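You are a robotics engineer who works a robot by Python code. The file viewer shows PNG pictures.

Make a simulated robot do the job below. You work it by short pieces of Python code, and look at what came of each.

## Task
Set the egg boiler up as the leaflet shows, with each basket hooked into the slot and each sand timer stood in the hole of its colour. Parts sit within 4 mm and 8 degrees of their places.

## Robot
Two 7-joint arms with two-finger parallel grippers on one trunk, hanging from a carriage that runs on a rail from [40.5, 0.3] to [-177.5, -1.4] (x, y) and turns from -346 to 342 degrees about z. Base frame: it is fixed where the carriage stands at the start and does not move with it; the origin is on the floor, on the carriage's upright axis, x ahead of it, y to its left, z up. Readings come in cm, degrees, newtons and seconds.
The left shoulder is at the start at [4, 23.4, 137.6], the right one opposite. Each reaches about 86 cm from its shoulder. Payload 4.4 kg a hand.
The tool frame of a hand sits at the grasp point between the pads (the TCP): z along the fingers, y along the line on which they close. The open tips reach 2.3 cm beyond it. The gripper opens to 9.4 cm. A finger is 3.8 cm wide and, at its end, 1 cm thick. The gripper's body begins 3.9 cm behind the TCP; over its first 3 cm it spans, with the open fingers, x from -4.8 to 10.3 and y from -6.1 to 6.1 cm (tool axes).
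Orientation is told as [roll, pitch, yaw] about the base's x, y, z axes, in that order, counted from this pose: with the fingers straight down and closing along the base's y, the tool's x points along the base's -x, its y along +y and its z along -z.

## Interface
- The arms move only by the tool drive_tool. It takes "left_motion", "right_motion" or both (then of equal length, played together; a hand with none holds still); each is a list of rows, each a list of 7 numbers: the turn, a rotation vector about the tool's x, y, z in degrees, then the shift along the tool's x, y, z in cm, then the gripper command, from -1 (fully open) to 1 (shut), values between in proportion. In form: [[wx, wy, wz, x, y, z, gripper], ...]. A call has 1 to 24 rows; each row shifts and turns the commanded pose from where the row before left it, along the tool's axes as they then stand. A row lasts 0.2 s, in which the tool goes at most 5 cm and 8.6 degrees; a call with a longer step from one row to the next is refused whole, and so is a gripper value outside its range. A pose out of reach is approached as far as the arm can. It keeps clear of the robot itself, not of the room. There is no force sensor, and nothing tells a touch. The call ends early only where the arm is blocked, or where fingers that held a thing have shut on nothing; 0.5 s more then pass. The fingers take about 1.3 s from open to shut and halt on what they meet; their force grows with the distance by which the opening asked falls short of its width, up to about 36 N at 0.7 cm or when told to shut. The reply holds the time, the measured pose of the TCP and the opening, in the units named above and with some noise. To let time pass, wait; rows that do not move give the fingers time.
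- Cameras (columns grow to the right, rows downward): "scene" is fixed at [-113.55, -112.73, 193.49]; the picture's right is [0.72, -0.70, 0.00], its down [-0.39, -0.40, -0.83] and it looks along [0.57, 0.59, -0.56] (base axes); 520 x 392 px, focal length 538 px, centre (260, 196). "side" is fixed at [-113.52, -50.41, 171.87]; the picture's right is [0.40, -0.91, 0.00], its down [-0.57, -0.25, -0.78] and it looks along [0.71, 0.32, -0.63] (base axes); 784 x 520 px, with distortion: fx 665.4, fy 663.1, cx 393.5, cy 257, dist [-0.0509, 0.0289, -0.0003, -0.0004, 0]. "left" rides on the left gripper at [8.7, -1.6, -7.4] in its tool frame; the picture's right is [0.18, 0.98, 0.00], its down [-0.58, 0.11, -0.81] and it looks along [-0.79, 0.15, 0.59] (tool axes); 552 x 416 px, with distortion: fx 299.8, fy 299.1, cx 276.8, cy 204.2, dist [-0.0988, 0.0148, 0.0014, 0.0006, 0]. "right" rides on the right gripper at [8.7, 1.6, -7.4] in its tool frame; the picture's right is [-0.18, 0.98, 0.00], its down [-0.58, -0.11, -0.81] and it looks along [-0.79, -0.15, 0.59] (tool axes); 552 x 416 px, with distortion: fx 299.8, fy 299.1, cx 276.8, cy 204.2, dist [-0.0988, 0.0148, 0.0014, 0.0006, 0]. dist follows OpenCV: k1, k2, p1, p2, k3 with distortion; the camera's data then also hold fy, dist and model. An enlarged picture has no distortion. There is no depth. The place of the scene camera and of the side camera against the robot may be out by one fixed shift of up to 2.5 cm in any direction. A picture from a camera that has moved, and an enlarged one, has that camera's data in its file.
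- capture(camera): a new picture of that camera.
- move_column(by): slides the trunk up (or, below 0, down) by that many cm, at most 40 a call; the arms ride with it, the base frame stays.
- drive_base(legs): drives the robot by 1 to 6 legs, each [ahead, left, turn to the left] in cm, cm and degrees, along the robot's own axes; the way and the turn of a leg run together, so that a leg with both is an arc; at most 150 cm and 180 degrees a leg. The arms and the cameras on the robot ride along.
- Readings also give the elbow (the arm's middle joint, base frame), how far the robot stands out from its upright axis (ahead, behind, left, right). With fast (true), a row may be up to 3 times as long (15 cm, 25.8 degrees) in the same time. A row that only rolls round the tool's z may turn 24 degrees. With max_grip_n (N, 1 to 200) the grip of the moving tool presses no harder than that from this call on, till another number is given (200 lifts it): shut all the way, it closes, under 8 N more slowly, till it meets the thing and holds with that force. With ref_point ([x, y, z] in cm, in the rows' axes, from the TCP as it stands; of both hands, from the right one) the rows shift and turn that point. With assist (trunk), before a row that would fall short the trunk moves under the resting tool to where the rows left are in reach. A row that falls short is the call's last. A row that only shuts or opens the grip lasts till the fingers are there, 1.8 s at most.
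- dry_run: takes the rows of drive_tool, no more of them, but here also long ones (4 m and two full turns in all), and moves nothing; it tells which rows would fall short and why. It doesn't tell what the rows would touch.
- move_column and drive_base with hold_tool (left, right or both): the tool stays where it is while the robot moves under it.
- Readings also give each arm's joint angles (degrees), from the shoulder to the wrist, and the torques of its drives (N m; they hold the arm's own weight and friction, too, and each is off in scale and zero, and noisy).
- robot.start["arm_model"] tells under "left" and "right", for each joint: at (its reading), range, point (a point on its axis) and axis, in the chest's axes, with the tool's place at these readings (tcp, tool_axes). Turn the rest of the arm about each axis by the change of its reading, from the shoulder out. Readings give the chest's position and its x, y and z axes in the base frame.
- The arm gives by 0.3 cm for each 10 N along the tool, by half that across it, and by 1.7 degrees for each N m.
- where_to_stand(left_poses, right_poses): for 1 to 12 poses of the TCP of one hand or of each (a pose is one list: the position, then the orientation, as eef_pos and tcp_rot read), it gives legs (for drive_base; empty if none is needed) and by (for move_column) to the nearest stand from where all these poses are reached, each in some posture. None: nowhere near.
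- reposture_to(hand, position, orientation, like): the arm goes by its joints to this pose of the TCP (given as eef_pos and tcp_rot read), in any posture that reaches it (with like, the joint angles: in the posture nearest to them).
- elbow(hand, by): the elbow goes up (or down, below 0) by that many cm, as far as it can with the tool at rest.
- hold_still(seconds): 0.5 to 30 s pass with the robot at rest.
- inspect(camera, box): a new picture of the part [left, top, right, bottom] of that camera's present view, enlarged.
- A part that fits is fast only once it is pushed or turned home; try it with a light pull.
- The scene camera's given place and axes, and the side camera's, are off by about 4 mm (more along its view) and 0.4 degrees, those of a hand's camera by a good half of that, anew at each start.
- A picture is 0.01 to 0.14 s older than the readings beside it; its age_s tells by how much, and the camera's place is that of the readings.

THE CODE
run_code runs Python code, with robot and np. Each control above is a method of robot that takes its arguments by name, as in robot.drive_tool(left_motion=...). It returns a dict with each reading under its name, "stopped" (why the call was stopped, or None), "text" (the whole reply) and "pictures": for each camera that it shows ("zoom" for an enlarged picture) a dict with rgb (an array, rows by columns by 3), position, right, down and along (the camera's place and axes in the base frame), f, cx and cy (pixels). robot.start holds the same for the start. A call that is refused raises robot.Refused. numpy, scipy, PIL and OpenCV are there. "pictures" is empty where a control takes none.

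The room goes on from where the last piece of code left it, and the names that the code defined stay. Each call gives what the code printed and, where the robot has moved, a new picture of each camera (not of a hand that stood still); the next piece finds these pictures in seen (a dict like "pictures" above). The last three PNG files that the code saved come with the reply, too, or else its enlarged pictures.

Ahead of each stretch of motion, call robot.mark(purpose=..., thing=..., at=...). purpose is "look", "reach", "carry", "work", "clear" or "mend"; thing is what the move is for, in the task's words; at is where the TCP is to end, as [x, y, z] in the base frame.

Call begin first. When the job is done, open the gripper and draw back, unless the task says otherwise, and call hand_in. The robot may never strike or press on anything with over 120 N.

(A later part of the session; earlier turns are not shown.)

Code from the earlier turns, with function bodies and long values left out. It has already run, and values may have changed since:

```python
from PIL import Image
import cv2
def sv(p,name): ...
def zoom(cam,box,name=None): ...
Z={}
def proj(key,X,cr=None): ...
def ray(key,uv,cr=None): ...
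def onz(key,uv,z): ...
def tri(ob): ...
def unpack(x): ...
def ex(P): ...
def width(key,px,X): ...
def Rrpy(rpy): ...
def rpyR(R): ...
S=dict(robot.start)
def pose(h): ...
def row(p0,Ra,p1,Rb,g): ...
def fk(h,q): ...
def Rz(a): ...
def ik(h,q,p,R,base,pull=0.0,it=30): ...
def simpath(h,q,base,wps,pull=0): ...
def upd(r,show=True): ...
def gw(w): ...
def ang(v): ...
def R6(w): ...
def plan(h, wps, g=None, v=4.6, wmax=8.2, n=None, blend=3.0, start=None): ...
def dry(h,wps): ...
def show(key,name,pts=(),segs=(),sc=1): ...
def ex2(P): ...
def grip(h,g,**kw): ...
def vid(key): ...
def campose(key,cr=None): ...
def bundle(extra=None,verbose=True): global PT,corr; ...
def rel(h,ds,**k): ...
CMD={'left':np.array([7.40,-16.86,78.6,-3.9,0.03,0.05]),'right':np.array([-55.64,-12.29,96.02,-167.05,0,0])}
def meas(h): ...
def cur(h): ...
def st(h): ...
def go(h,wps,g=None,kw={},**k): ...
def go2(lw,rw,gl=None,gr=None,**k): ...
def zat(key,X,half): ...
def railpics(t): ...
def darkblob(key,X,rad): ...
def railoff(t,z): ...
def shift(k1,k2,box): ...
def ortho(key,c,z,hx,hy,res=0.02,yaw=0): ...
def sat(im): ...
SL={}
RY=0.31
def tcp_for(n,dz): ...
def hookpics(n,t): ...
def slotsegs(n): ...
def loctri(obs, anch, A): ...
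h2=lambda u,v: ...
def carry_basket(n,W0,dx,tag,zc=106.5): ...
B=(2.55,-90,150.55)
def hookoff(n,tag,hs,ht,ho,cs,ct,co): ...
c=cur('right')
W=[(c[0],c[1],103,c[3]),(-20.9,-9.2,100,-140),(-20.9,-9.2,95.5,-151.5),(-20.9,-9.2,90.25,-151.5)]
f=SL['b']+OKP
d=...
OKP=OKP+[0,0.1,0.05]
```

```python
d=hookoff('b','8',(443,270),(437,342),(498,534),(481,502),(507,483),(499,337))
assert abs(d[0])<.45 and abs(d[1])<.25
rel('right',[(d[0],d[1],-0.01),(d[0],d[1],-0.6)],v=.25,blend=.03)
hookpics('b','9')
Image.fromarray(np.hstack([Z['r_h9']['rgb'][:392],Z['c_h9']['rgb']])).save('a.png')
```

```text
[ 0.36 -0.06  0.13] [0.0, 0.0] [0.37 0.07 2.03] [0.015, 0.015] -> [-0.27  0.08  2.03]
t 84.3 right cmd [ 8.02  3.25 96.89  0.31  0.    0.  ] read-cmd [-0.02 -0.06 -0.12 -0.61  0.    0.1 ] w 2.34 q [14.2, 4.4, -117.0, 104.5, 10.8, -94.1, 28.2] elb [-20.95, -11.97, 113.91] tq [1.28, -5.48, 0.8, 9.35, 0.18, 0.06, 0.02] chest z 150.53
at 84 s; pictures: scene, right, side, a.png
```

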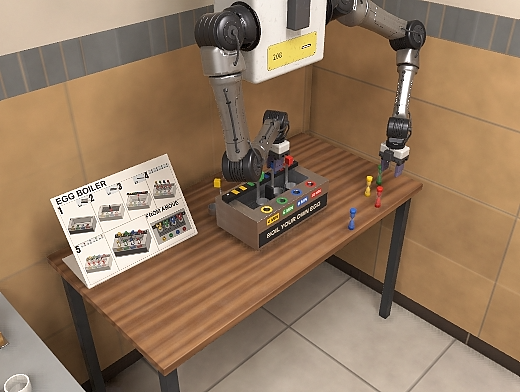

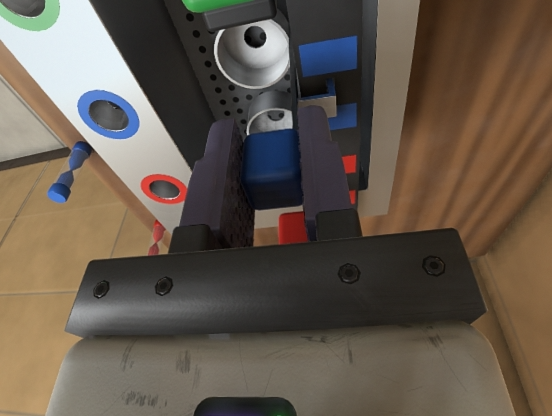

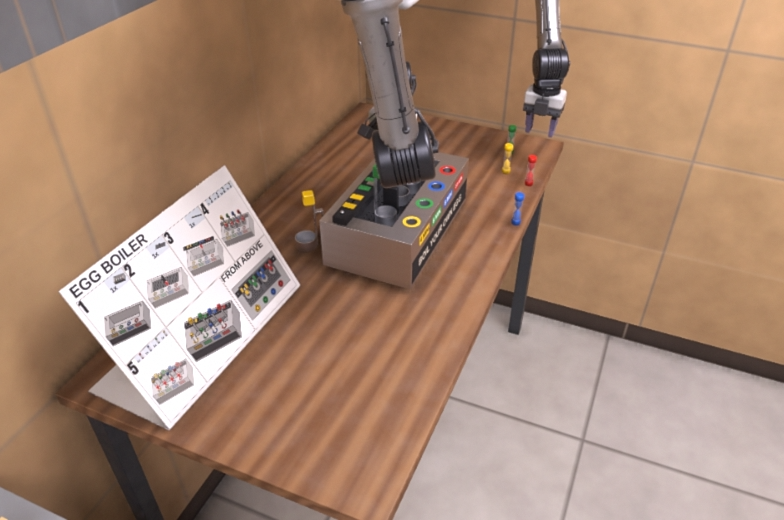

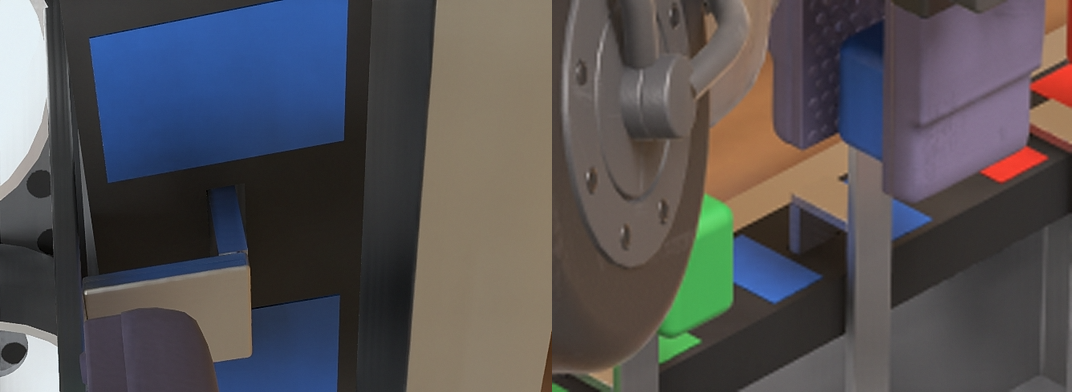

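```python
rel('right',[(0.02,0,-1.22)],v=.6)
robot.mark(purpose='clear',thing='blue basket',at=[8.0,3.25,102])
grip('right',gw(5.5))
hookpics('b','10')
Image.fromarray(np.hstack([Z['r_h10']['rgb'][:392],Z['c_h10']['rgb']])).save('a.png')
CMD['right']+=[0,-0.08,-0.1,-0.4,0,0]; OKP=OKP+[0,-0.08,-0.1]
c=cur('right')
W=[(c[0],c[1],103,c[3]),(-7.82,16.53,101,-130),(-7.82,16.53,95.5,-142.5),(-7.82,16.53,90.2,-142.5)]
f=SL['y']+OKP
WC=[(-7.82,16.53,92,-142.5),(-7.82,16.53,107.5,-125),(-6.9,8,107.5,-50)]
d=dry('right',W+WC+[(f[0],f[1]-1.3,107,RY),(f[0],f[1],95.5,RY)]); print(d,len(plan('right',W,v=4,blend=3,wmax=8.5)[0]))
simpath('right',S['right_joint angles'],B,W+WC+[(f[0],f[1]-1.3,107,RY),(f[0],f[1],95.5,RY)]);
```

```text
t 85.4 right cmd [ 8.04  3.25 95.67  0.31  0.    0.  ] read-cmd [ 0.07 -0.08 -0.01 -0.61  0.    0.1 ] w 2.34 q [13.9, 4.4, -117.1, 102.4, 10.5, -92.2, 27.9] elb [-21.2, -11.46, 113.58] tq [1.85, -4.52, 0.68, 7.76, 0.2, 0.02, 0.05] chest z 150.53
t 86.4 right cmd [ 8.04  3.25 95.67  0.31  0.    0.  ] read-cmd [ 0.01 -0.09 -0.15 -0.61 -0.1   0.1 ] w 5.55 q [13.8, 4.4, -117.2, 102.2, 10.4, -92.0, 27.9] elb [-21.2, -11.46, 113.58] tq [2.26, -5.05, 0.93, 10.03, 0.18, 0.02, 0.03] chest z 150.53
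every row is in reach 21
right (np.float64(8.039115441231312), np.float64(3.1724273704865773), 103, np.float64(-0.09000000000000002)) q [  15.    4. -116.  115.   12. -105.   29.] err 0.0 elbow [-20. -12. 114.] max [-20. -12.]
right (-7.82, 16.53, 101, -130) q [-28.  35. -94. 119. -31. -86. 136.] err 0.0 elbow [-40.  12. 122.] max [-22.  12.]
right (-7.82, 16.53, 95.5, -142.5) q [-29.  33. -89. 109. -29. -77. 148.] err 0.0 elbow [-39.  12. 122.] max [-39.  12.]
right (-7.82, 16.53, 90.2, -142.5) q [-27.  30. -88.  99. -27. -70. 150.] err 0.0 elbow [-37.  11. 120.] max [-37.  12.]
right (-7.82, 16.53, 92, -142.5) q [-27.  31. -88. 102. -28. -72. 150.] err 0.0 elbow [-38.  11. 121.] max [-37.  11.]
right (-7.82, 16.53, 107.5, -125) q [-30.  36. -98. 129. -35. -96. 129.] err 0.0 elbow [-40.  13. 123.] max [-39.  13.]
right (-6.9, 8, 107.5, -50) q [  -4.   31. -111.  136.  -15. -107.   64.] err 0.0 elbow [-38.  -1. 117.] max [-38.  11.]
right (np.float64(-6.900653734933347), np.float64(1.818193959828254), 107, 0.31) q [  17.   27. -120.  138.    2. -106.   27.] err 0.0 elbow [-36. -13. 117.] max [-36.  -3.]
right (np.float64(-6.900653734933347), np.float64(3.118193959828254), 95.5, 0.31) q [  16.   27. -121.  117.    0.  -86.   27.] err 0.0 elbow [-36. -12. 117.] max [-36. -12.]
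at 86 s; pictures: scene, right, side, a.png
```

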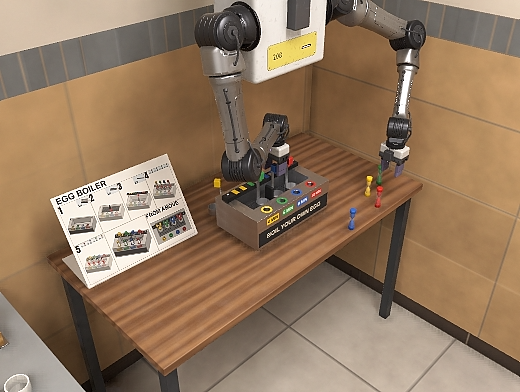

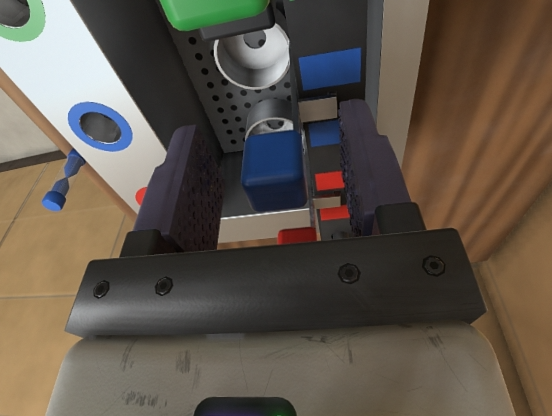

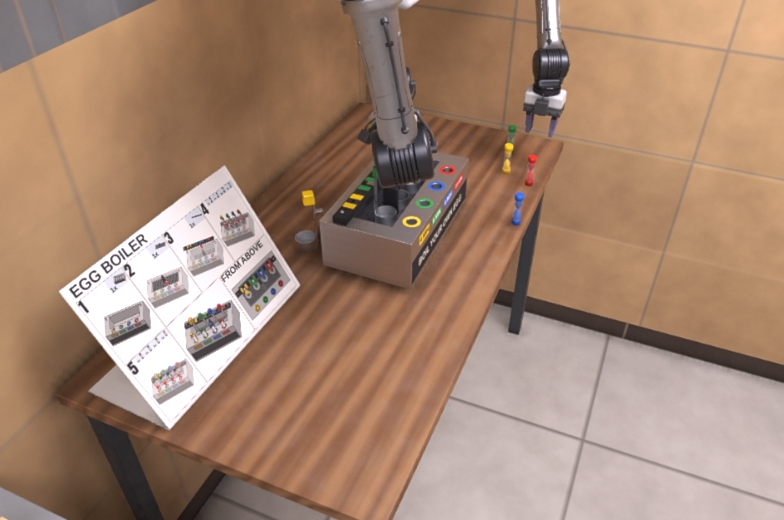

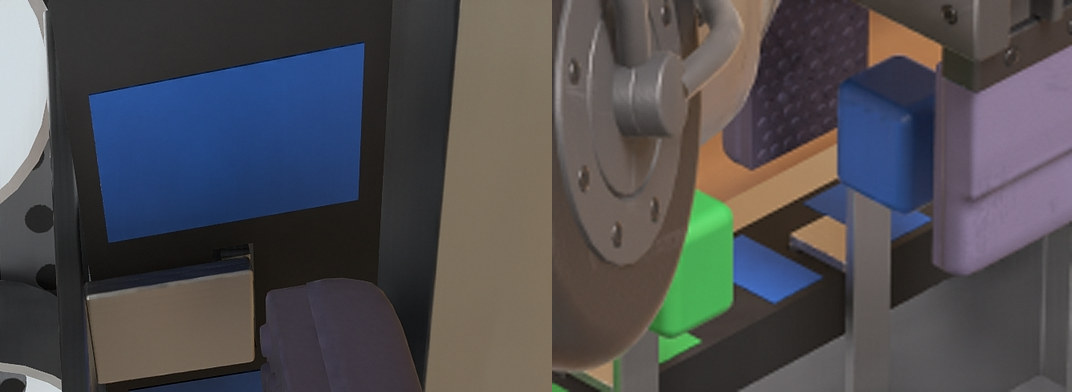

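```python
robot.mark(purpose='reach',thing='yellow basket',at=[-7.82,16.53,90.2])
go('right',W,v=4,blend=3,wmax=8.5)
Z['r_8']=zoom('right',[170,0,400,230])
Image.fromarray(np.hstack([Z['r_2']['rgb'],Z['r_8']['rgb']])).save('b.png')
```

```text
t 91.1 right cmd [  -7.82   16.53   90.2  -142.5     0.      0.  ] read-cmd [-0.01 -0.16 -0.1   0.3   0.   -0.4 ] w 5.55 q [-26.2, 30.3, -88.1, 99.2, -27.2, -70.6, 150.0] elb [-36.87, 11.08, 120.06] tq [-11.25, 2.26, -4.51, 7.7, 0.2, 0.09, -0.09] chest z 150.48
at 91 s; pictures: scene, right, side, b.png
```

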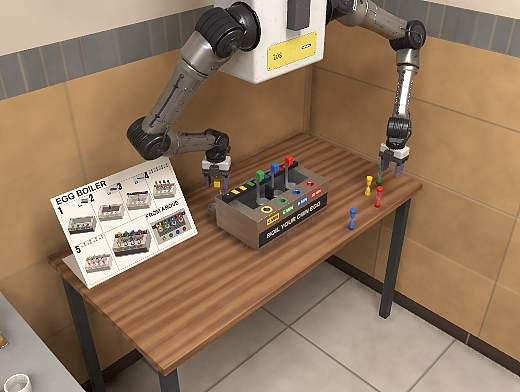

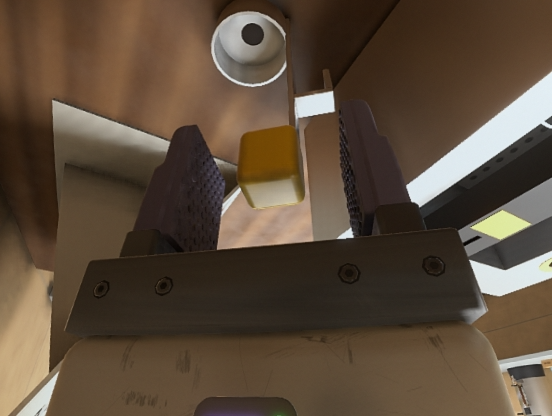

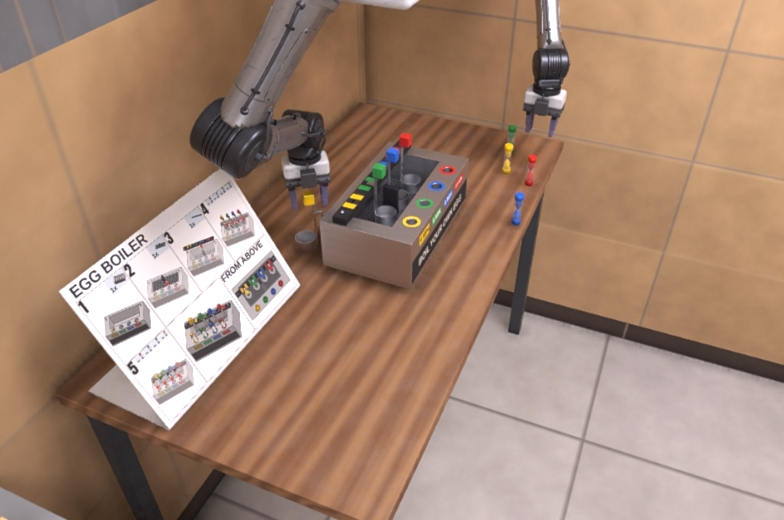

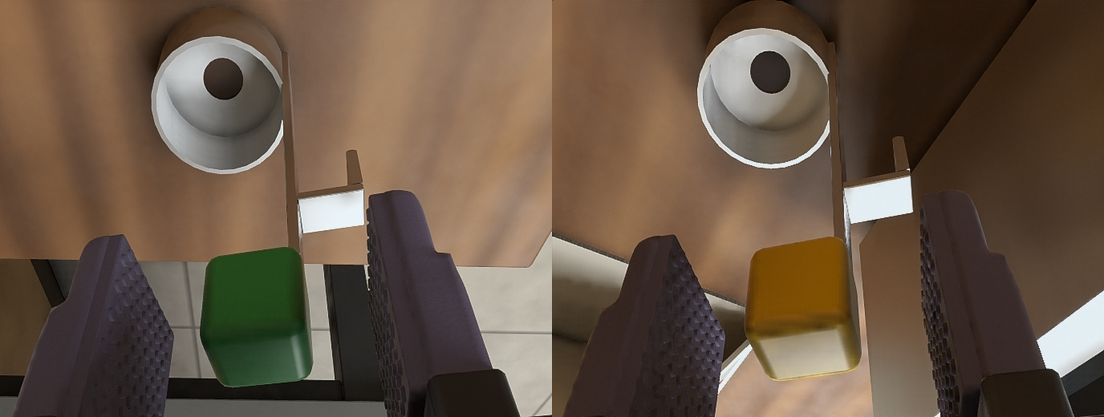

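```python
grip('right',1,max_grip_n=20)
OKP=OKP+[0,0.03,0.05]
carry_basket('y',WC,0.13,'11',zc=107)
```

```text
t 93.2 right cmd [  -7.82   16.53   90.2  -142.5     0.      0.  ] read-cmd [-0.02 -0.16 -0.12  0.3   0.1  -0.3 ] w 2.31 q [-26.2, 30.3, -88.1, 99.1, -27.2, -70.5, 150.0] elb [-36.87, 11.08, 120.06] tq [-11.77, 1.35, -5.05, 7.77, 0.32, 0.1, 0.02] chest z 150.48
every row is in reach
t 97.7 right cmd [ -6.77   1.85 107.     0.31   0.     0.  ] read-cmd [ 0.17 -0.01 -0.03 -0.01  0.1   0.2 ] w 2.31 q [18.0, 26.2, -120.5, 137.9, 3.3, -106.8, 27.6] elb [-35.14, -13.02, 116.67] tq [2.73, 1.11, -0.41, 9.31, 0.18, 0.01, -0.01] chest z 150.46
t 99.1 right cmd [-6.77  3.05 97.44  0.31  0.    0.  ] read-cmd [ 0.11 -0.22  0.03 -0.01  0.    0.3 ] w 2.31 q [16.6, 26.9, -121.7, 121.3, 1.0, -90.3, 27.5] elb [-35.36, -12.03, 116.9] tq [1.82, 1.52, -0.34, 9.76, 0.24, 0.08, 0.03] chest z 150.45
at 99 s; pictures: scene, right, side, a.png, c.png
```

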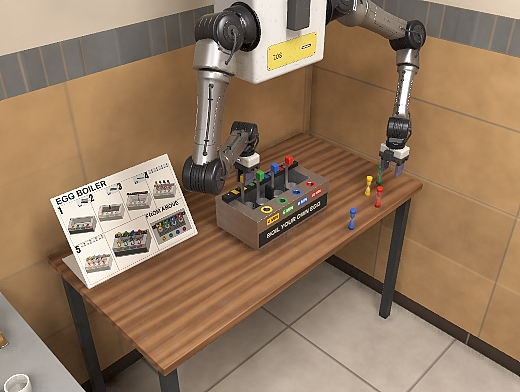

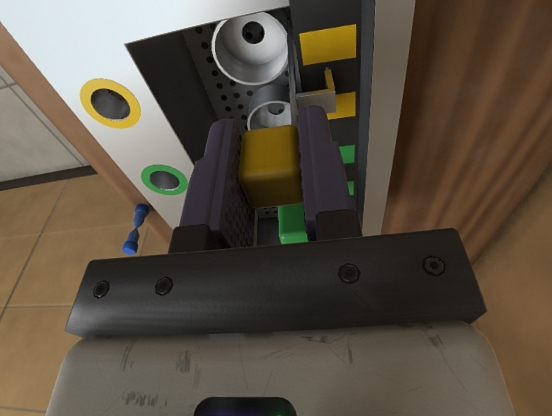

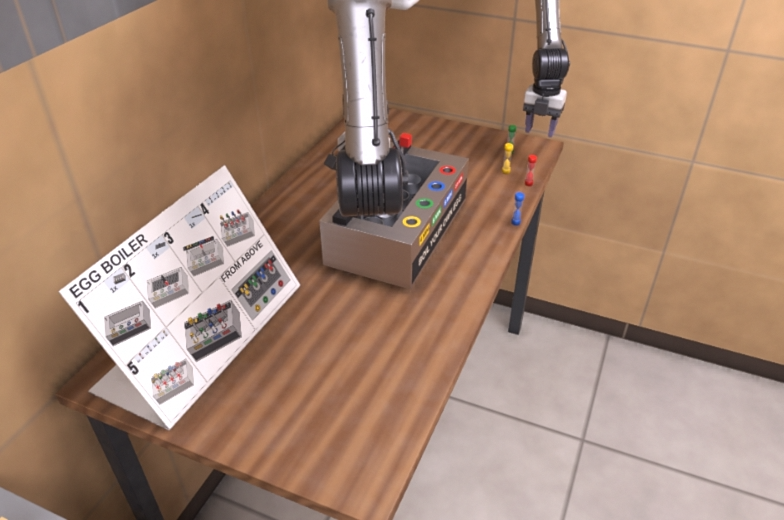

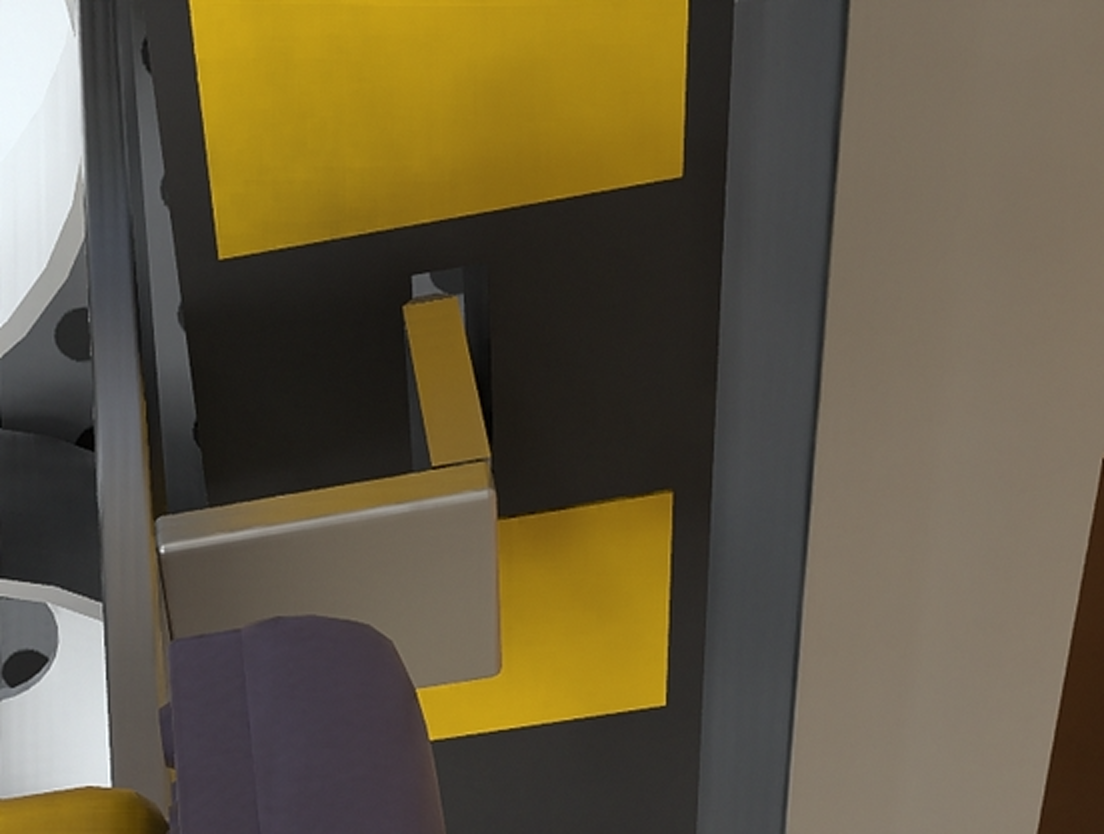

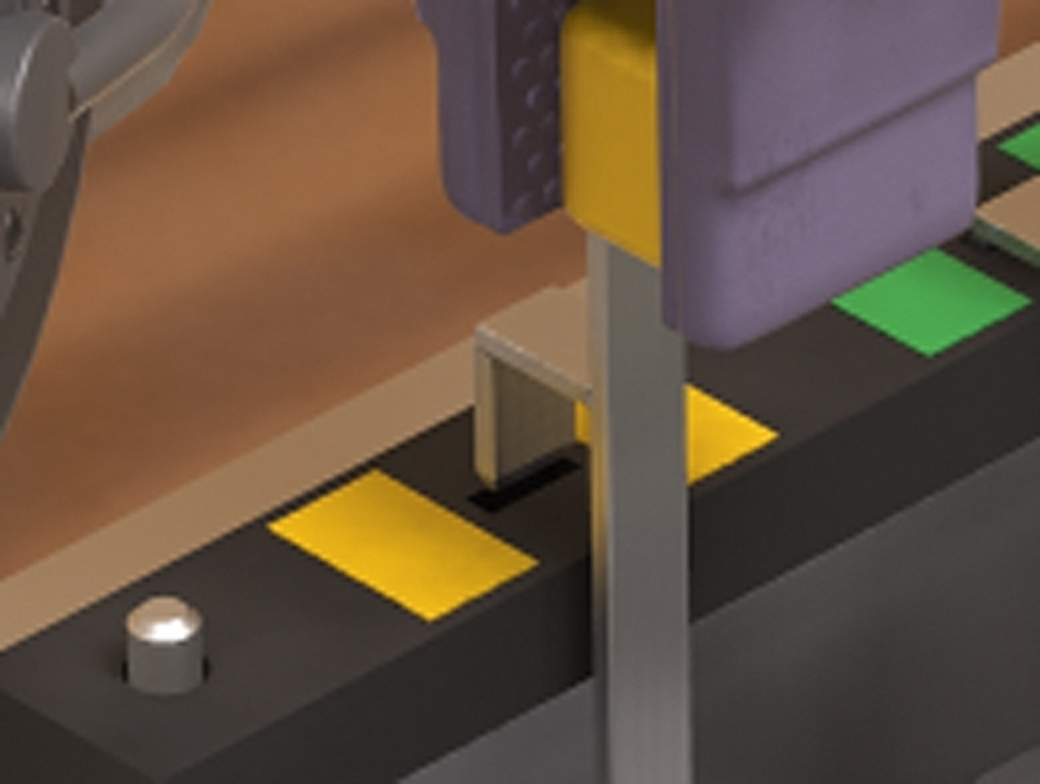

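```python
d=hookoff('y','11',(450,269),(430,299),(491,489),(479,506),(487,484),(477,331))
assert abs(d[0])<.45 and abs(d[1])<.25
rel('right',[(d[0],d[1],-0.08),(d[0],d[1],-0.7)],v=.25,blend=.03)
hookpics('y','12')
Image.fromarray(np.hstack([Z['r_h12']['rgb'][:392],Z['c_h12']['rgb']])).save('a.png')
```

```text
[-0.03 -0.15  0.36] [0.016, 0.016] [ 0.   -0.03  2.26] [0.025, 0.025] -> [0.1  0.17 2.26]
t 100.4 right cmd [-6.67  3.22 96.74  0.31  0.    0.  ] read-cmd [ 0.1  -0.03  0.09 -0.11  0.1   0.2 ] w 2.31 q [16.2, 26.7, -121.7, 119.8, 0.8, -89.1, 27.5] elb [-35.29, -12.12, 116.64] tq [2.27, 0.94, -0.59, 9.66, 0.24, 0.1, -0.02] chest z 150.45
at 100 s; pictures: scene, right, side, a.png
```

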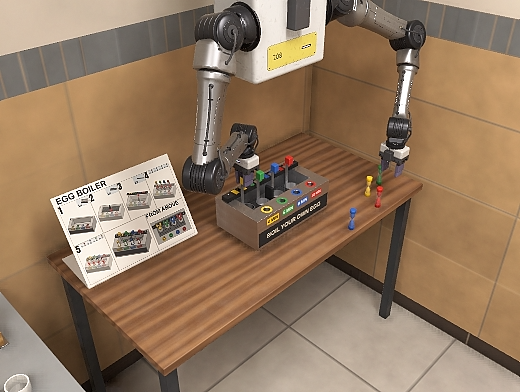

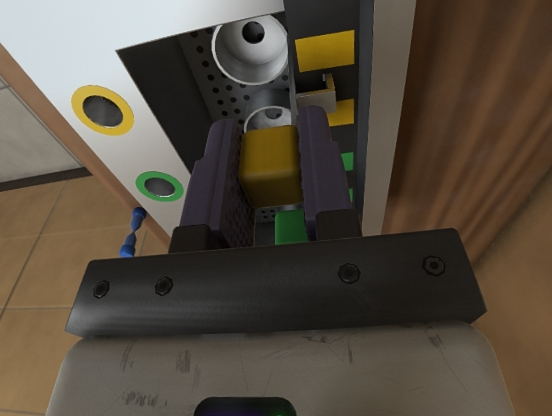

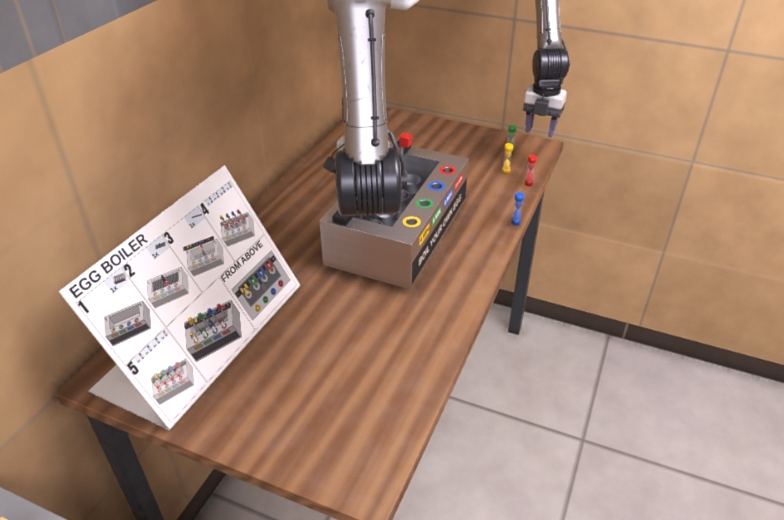

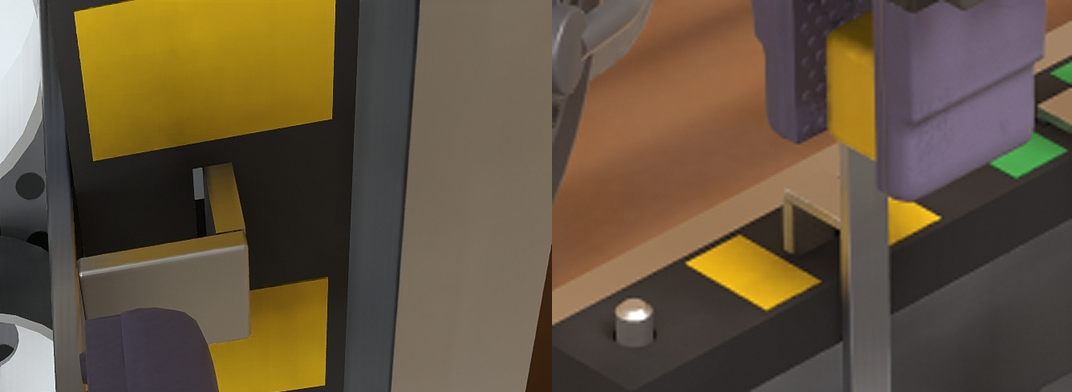

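```python
rel('right',[(0.0,-0.04,-1.35)],v=.6)
robot.mark(purpose='clear',thing='yellow basket',at=[-49,-10,98])
grip('right',gw(5.5))
hookpics('y','13')
Image.fromarray(np.hstack([Z['r_h13']['rgb'][:392],Z['c_h13']['rgb']])).save('a.png')
c=cur('right')
W=[(c[0],c[1],101.5,c[3]),(-25,-9,100,-45),(-49,-10,98,-90)]
d=dry('right',W); print(d); assert d.startswith('every')
go('right',W,blend=3)
robot.mark(purpose='reach',thing='red sand timer',at=[38.06,-22.75,84.0])
ch0=np.array(S['chest position']); m0=meas('left'); mr0=meas('right')
r=upd(robot.drive_base(legs=[[0.08,-6.64,0]]),False); print(r['stopped'],S['robot x, y, heading'])
print(np.array(S['chest position'])-ch0,meas('left')-m0,meas('right')-mr0)
dd=(np.array(S['chest position'])-ch0+(meas('left')-m0)[:3]+(meas('right')-mr0)[:3])/3
for h in CMD: CMD[h][:2]+=dd[:2]; st(h)
Z['l_9']=zoom('left',[200,0,360,125]); show('l_9','b.png',[PT['tr']],sc=2); print(proj('l_9',PT['tr'])*2)
```

```text
t 101.6 right cmd [-6.67  3.18 95.39  0.31  0.    0.  ] read-cmd [ 0.07 -0.04  0.16 -0.11  0.    0.2 ] w 2.31 q [15.9, 26.5, -121.5, 117.6, 0.6, -87.1, 27.4] elb [-35.28, -12.13, 116.62] tq [2.35, 0.97, -0.7, 7.54, 0.18, 0.05, -0.03] chest z 150.46
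t 102.6 right cmd [-6.67  3.18 95.39  0.31  0.    0.  ] read-cmd [ 0.12  0.09 -0.01 -0.11  0.    0.2 ] w 5.54 q [16.6, 26.0, -122.3, 117.2, 1.0, -86.8, 28.2] elb [-34.82, -12.31, 116.6] tq [3.45, 1.44, -0.48, 9.83, 0.18, 0.03, 0.0] chest z 150.47
every row is in reach
t 105.8 right cmd [-49. -10.  98. -90.   0.   0.] read-cmd [-0.04 -0.05  0.28  0.1   0.   -0.1 ] w 5.54 q [20.9, 86.7, -101.6, 108.5, 23.7, -23.4, 68.4] elb [-58.15, -5.02, 145.56] tq [4.7, 14.48, 0.14, 2.39, 0.11, 0.03, -0.1] chest z 150.49
None [-3.96, 0.29, -90.5]
[-6.6  -0.12  0.04] [-6.7  -0.14  0.01  0.    0.    0.  ] [-6.62 -0.09 -0.17  0.1   0.    0.  ]
t 107.3 left cmd [  38.08  -22.88   90.5  -180.      0.      0.  ] read-cmd [-0.05  0.17  0.06  0.2  -0.1   0.  ] w 4.85 q [29.0, 65.9, -98.1, 97.3, 38.3, -36.3, -28.5] elb [52.23, -12.86, 134.16] tq [8.46, 14.65, 5.08, 1.22, -0.06, -0.19, -0.09] chest z 150.53
t 107.3 right cmd [-55.64 -10.12  98.   -90.     0.     0.  ] read-cmd [-0.02 -0.02  0.11  0.2   0.   -0.1 ] w 5.54 q [20.9, 86.7, -101.6, 108.6, 23.5, -23.6, 68.5] elb [-64.65, -5.24, 145.27] tq [3.85, 14.76, 0.48, 2.08, 0.24, -0.04, -0.04] chest z 150.53
[544.27 630.69]
at 107 s; pictures: scene, right, left, side, a.png, b.png
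```

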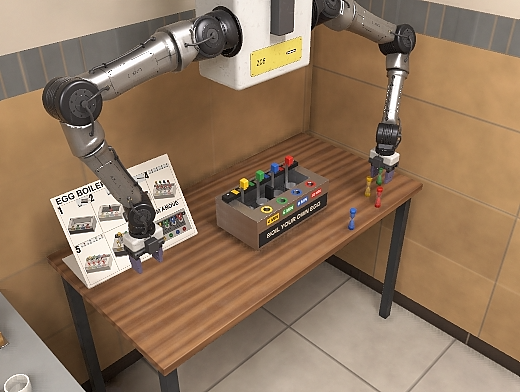

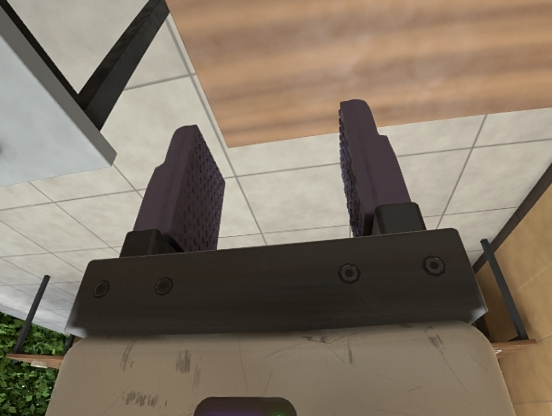

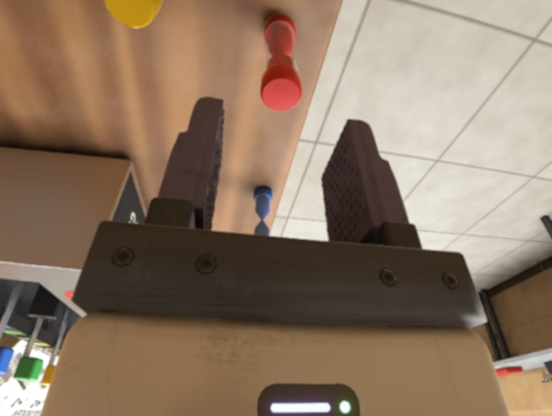

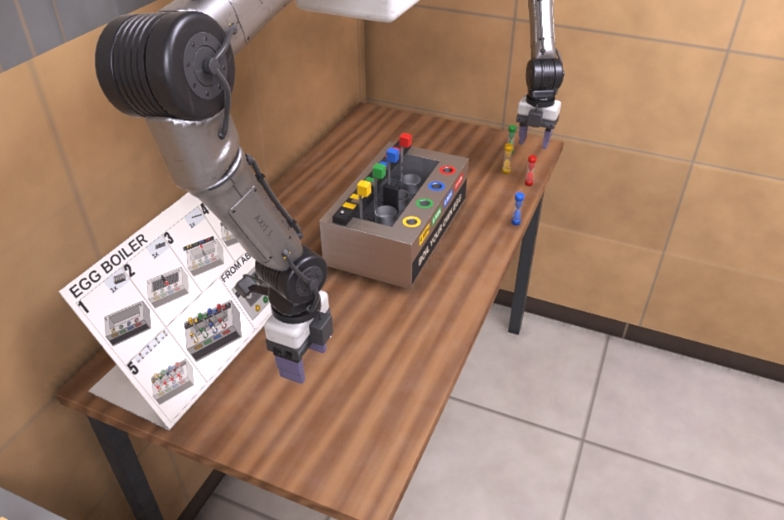

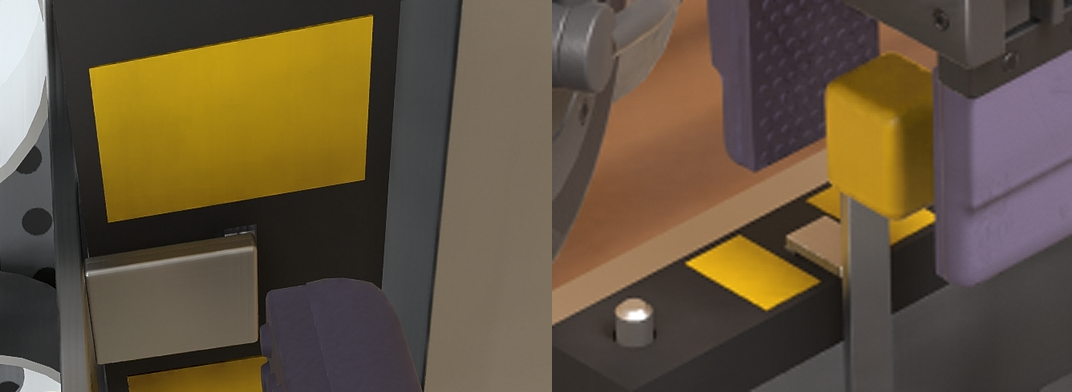

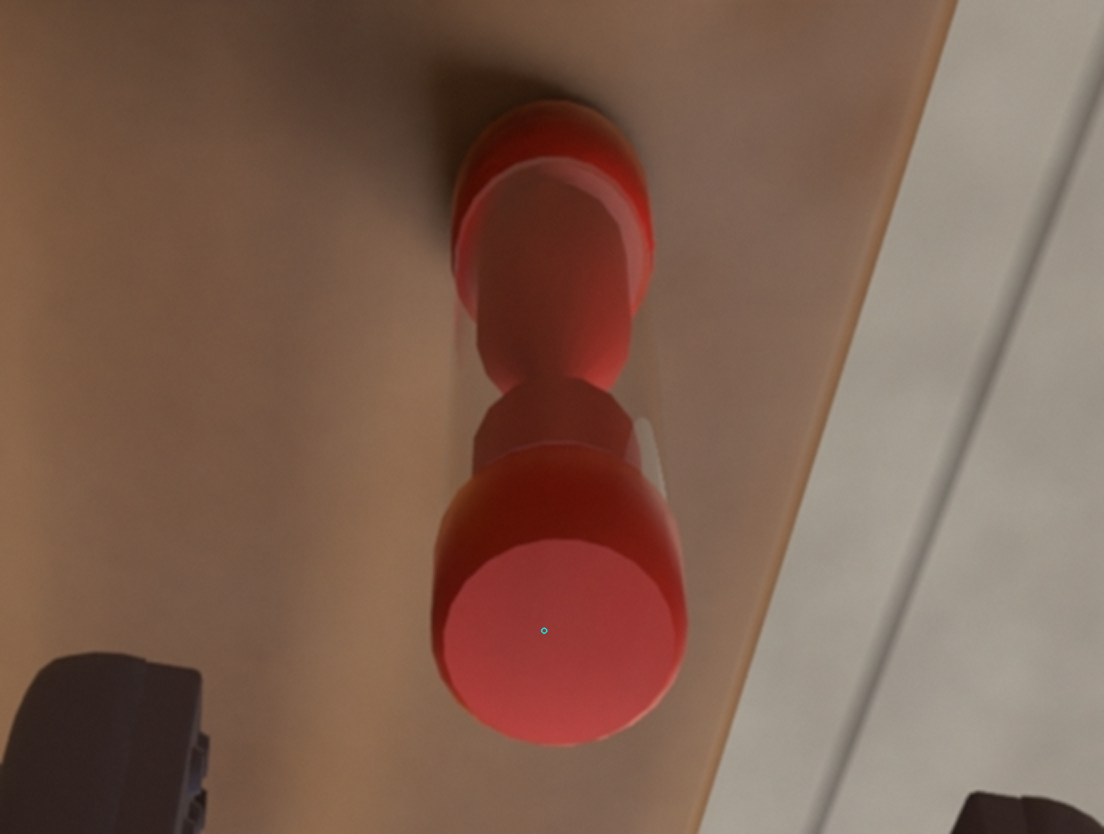

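```python
B=(-4.1,-90,150.5)
def circ(c,r,n=24): 
    P=[np.array(c)+[r*np.cos(a),r*np.sin(a),0] for a in np.linspace(0,2*np.pi,n+1)]; return list(zip(P[:-1],P[1:]))
im=cv2.resize(Z['r_5']['rgb'][0:130,130:230],None,fx=7,fy=7,interpolation=cv2.INTER_CUBIC); im2=im.copy()
for n,o in(('hg',[.09,.11,0]),('hb',[.04,.14,0])):
    for dz,col in((0,(0,255,255)),(2,(255,255,0)),(3,(255,0,0))):
        for a,b in circ(PT[n]+o-[0,0,dz],1.22):
            u=(proj('r_5',a)-[130,0])*7; cv2.circle(im2,(int(u[0]),int(u[1])),2,col,-1)
Image.fromarray(np.hstack([im,im2])).save('a.png')
CMD['left'][:2]+=[0.03,0.2]
go('left',[(38.02,-22.82,87.5,-180),(38.02,-22.82,83.9,-180)],v=2.5)
Z['l_10']=zoom('left',[190,20,390,230])
grip('left',1,max_grip_n=14)
Z['l_11']=zoom('left',[190,20,390,230])
Image.fromarray(np.hstack([Z['l_10']['rgb'],Z['l_11']['rgb']])).save('b.png')
```

```text
t 108.5 left cmd [  38.02  -22.82   83.9  -180.      0.      0.  ] read-cmd [-0.17 -0.07 -0.01  0.1  -0.1  -0.1 ] w 4.85 q [25.9, 56.8, -98.7, 82.4, 40.0, -29.7, -30.7] elb [48.66, -14.03, 129.41] tq [8.2, 13.94, 4.53, 0.19, -0.22, -0.34, -0.07] chest z 150.53
t 110.4 left cmd [  38.02  -22.82   83.9  -180.      0.      0.  ] read-cmd [-0.17 -0.07 -0.02  0.1  -0.1  -0.1 ] w 2.07 q [25.9, 56.8, -98.7, 82.4, 40.0, -29.7, -30.7] elb [48.66, -14.03, 129.41] tq [8.66, 14.39, 4.36, 0.51, -0.13, -0.2, -0.1] chest z 150.53
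at 110 s; pictures: scene, left, side, a.png, b.png
```

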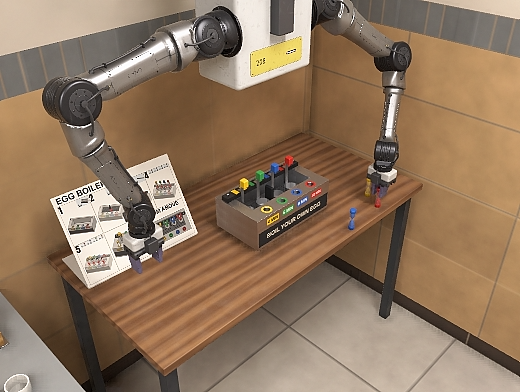

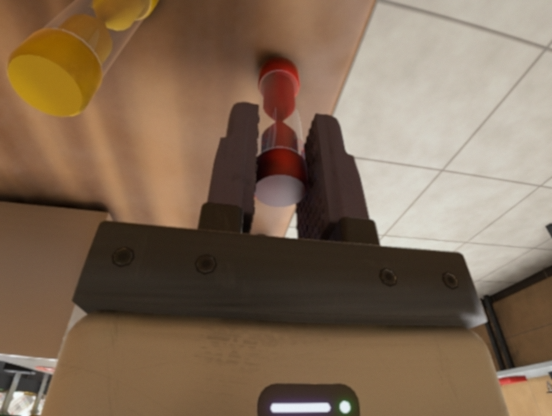

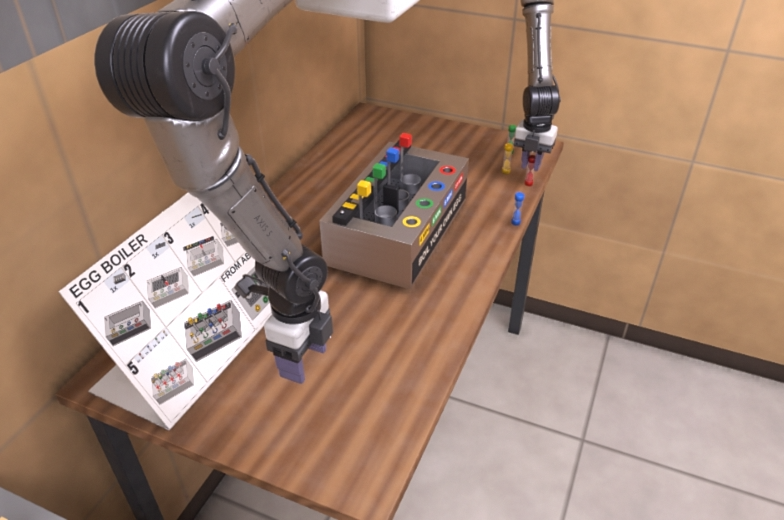

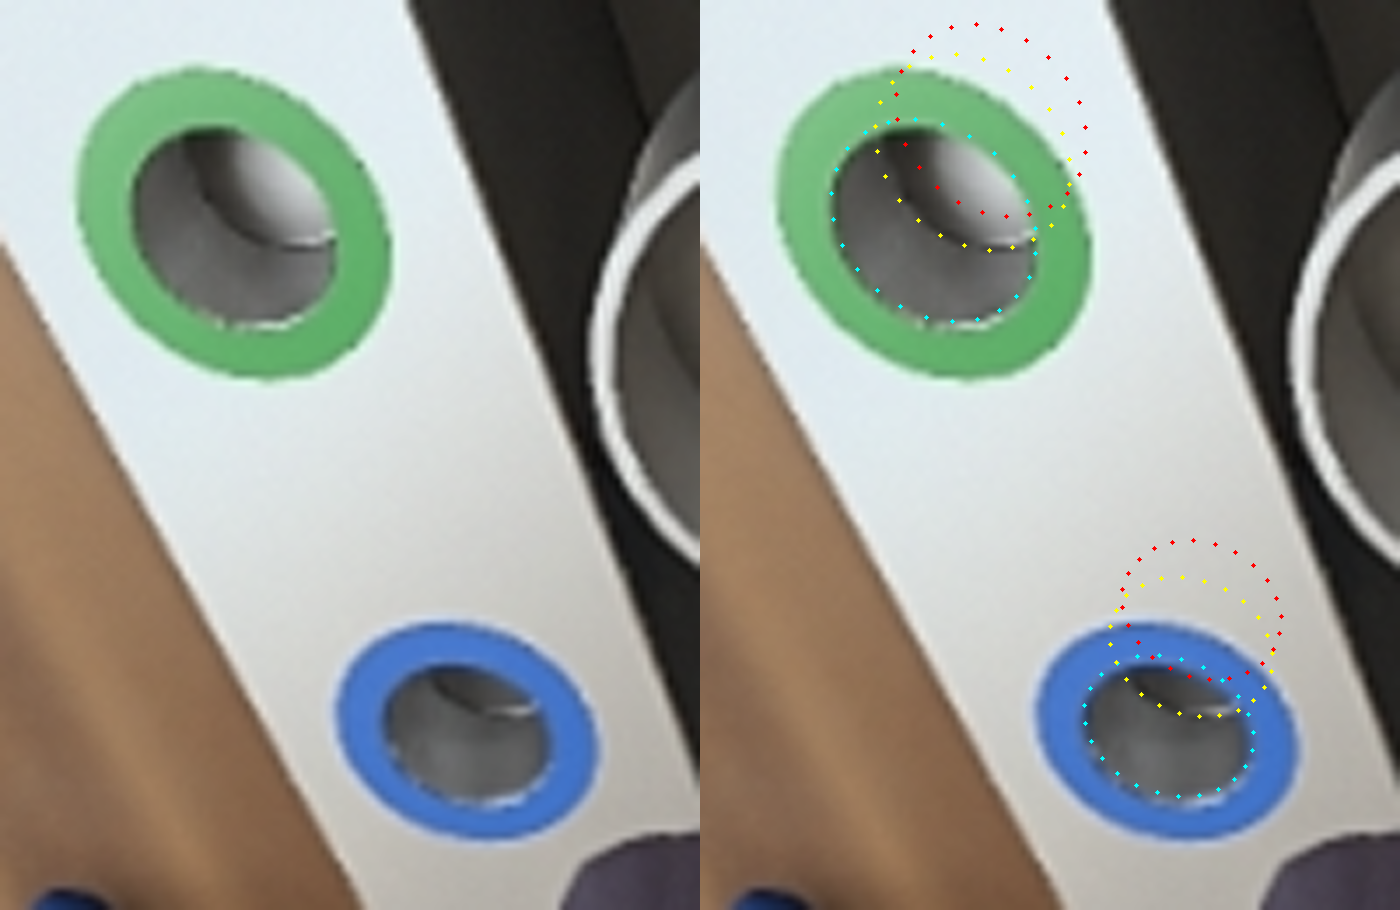

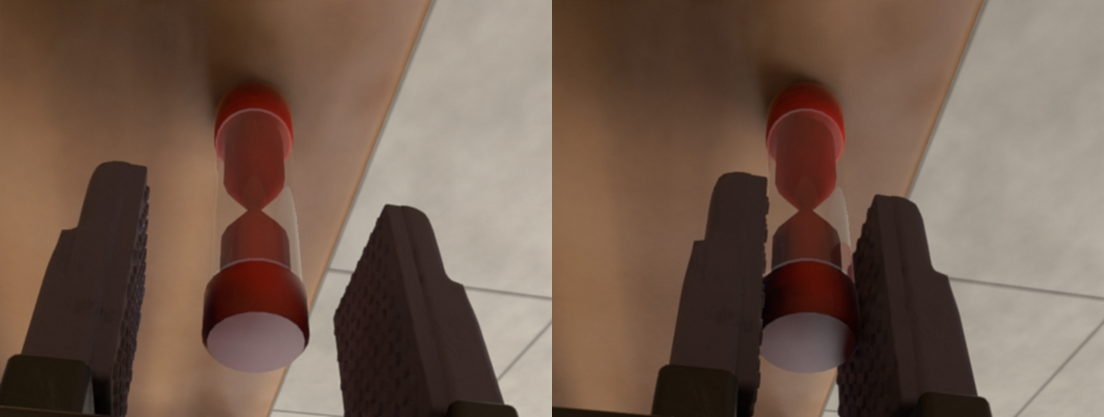

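```python
HO={n:PT['h'+n].copy() for n in 'ygbr'}
NM={'r':'red','b':'blue','g':'green','y':'yellow'}
def timerpics(n,t,dz=0.4):
    Z['l_t'+t]=zoom('left',[225,25,335,110]); zat('s_t'+t,HO[n]+[0,0,1.2],14); zat('c_t'+t,HO[n]+[0,0,1.2],10)
    for k,fn in(('l_t'+t,'a.png'),('s_t'+t,'b.png'),('c_t'+t,'c.png')):
        show(k,fn,segs=(circ(HO[n],1.88)[::2]+circ(HO[n]+[0,0,dz],.95)[::2]+circ(HO[n]+[0,0,dz+1.5],1.1)[::2]) if k[0]!='l' else [],sc=1 if k[0]=='s' else 1.5)
h_=HO['r']
robot.mark(purpose='carry',thing='red sand timer',at=[float(h_[0]),float(h_[1]),94.85])
W=[(38.02,-22.82,89,-180),(32,-18.5,100.5,-180),(h_[0],h_[1],100.5,-180),(h_[0],h_[1],97.35,-180)]
d=dry('left',W); print(d); assert d.startswith('every')
go('left',W,v=4,blend=4)
timerpics('r','1')
```

```text
every row is in reach
t 113.2 left cmd [  15.84   -7.41   97.35 -180.      0.      0.  ] read-cmd [-0.19 -0.06 -0.06  0.2  -0.1  -0.1 ] w 2.07 q [12.6, 50.6, -98.9, 126.6, 5.8, -75.1, 4.5] elb [46.39, -9.59, 124.82] tq [3.14, 9.48, 2.32, 6.1, -0.22, -0.22, -0.11] chest z 150.55
at 113 s; pictures: scene, left, side, a.png, b.png, c.png
```

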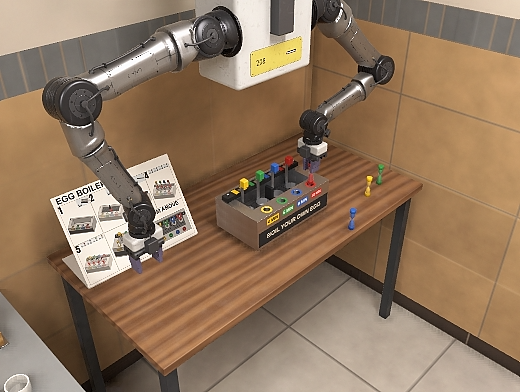

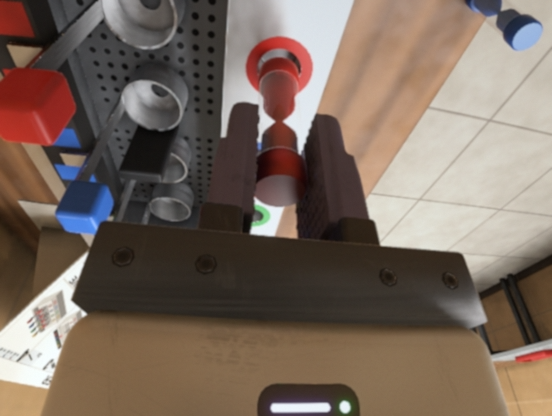

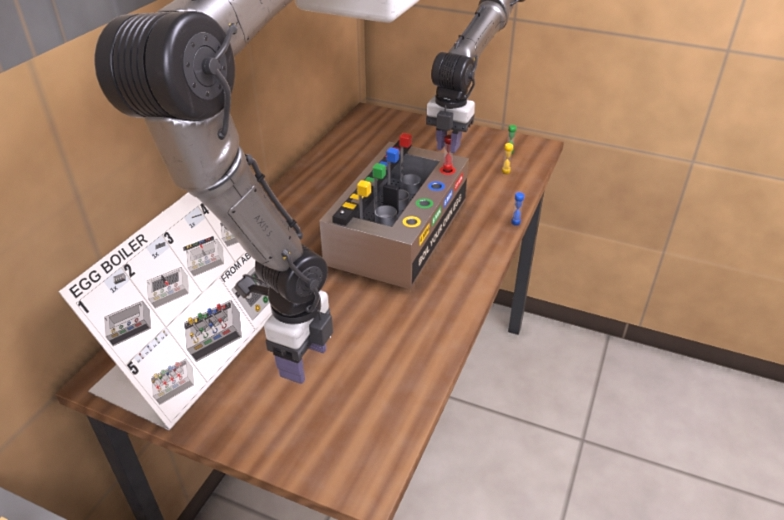

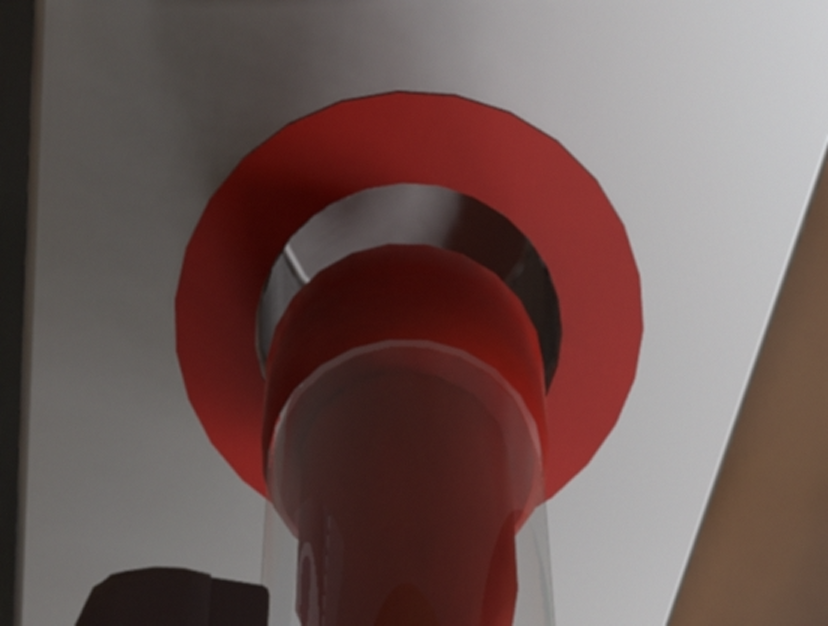

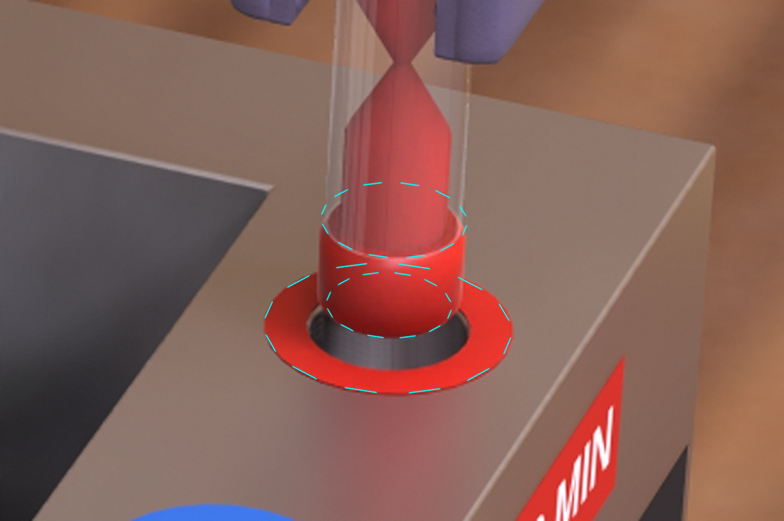

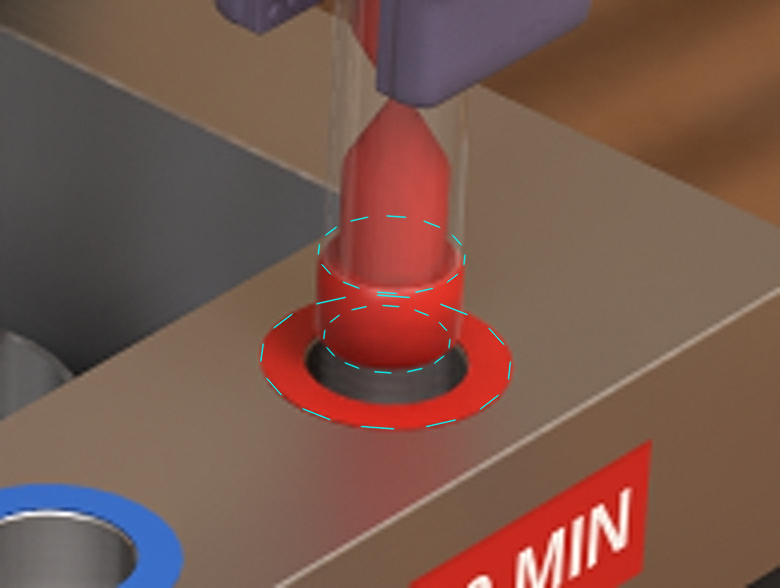

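```python
rel('left',[(0,0,-2.5)],v=.7)
timerpics('r','2',-2.1)
print(shift('s_t1','s_t2',(365,10,435,110)))
print(proj('s_t1',HO['r']+[0,0,.4+4.15]),proj('s_t1',HO['r']+[0,0,.4+4.15-2.5]))
```

```text
t 114.5 left cmd [  15.84   -7.41   94.85 -180.      0.      0.  ] read-cmd [-0.11  0.07  0.1   0.1  -0.1  -0.1 ] w 2.07 q [12.0, 49.2, -98.7, 121.9, 5.5, -71.9, 4.4] elb [45.39, -9.26, 124.24] tq [3.58, 9.01, 2.75, 4.77, -0.2, -0.2, -0.15] chest z 150.55
(np.int64(-11), np.int64(140), np.float32(0.9861444))
[403.15  66.89] [394.6  211.37]
at 114 s; pictures: scene, left, side, a.png, b.png, c.png
```

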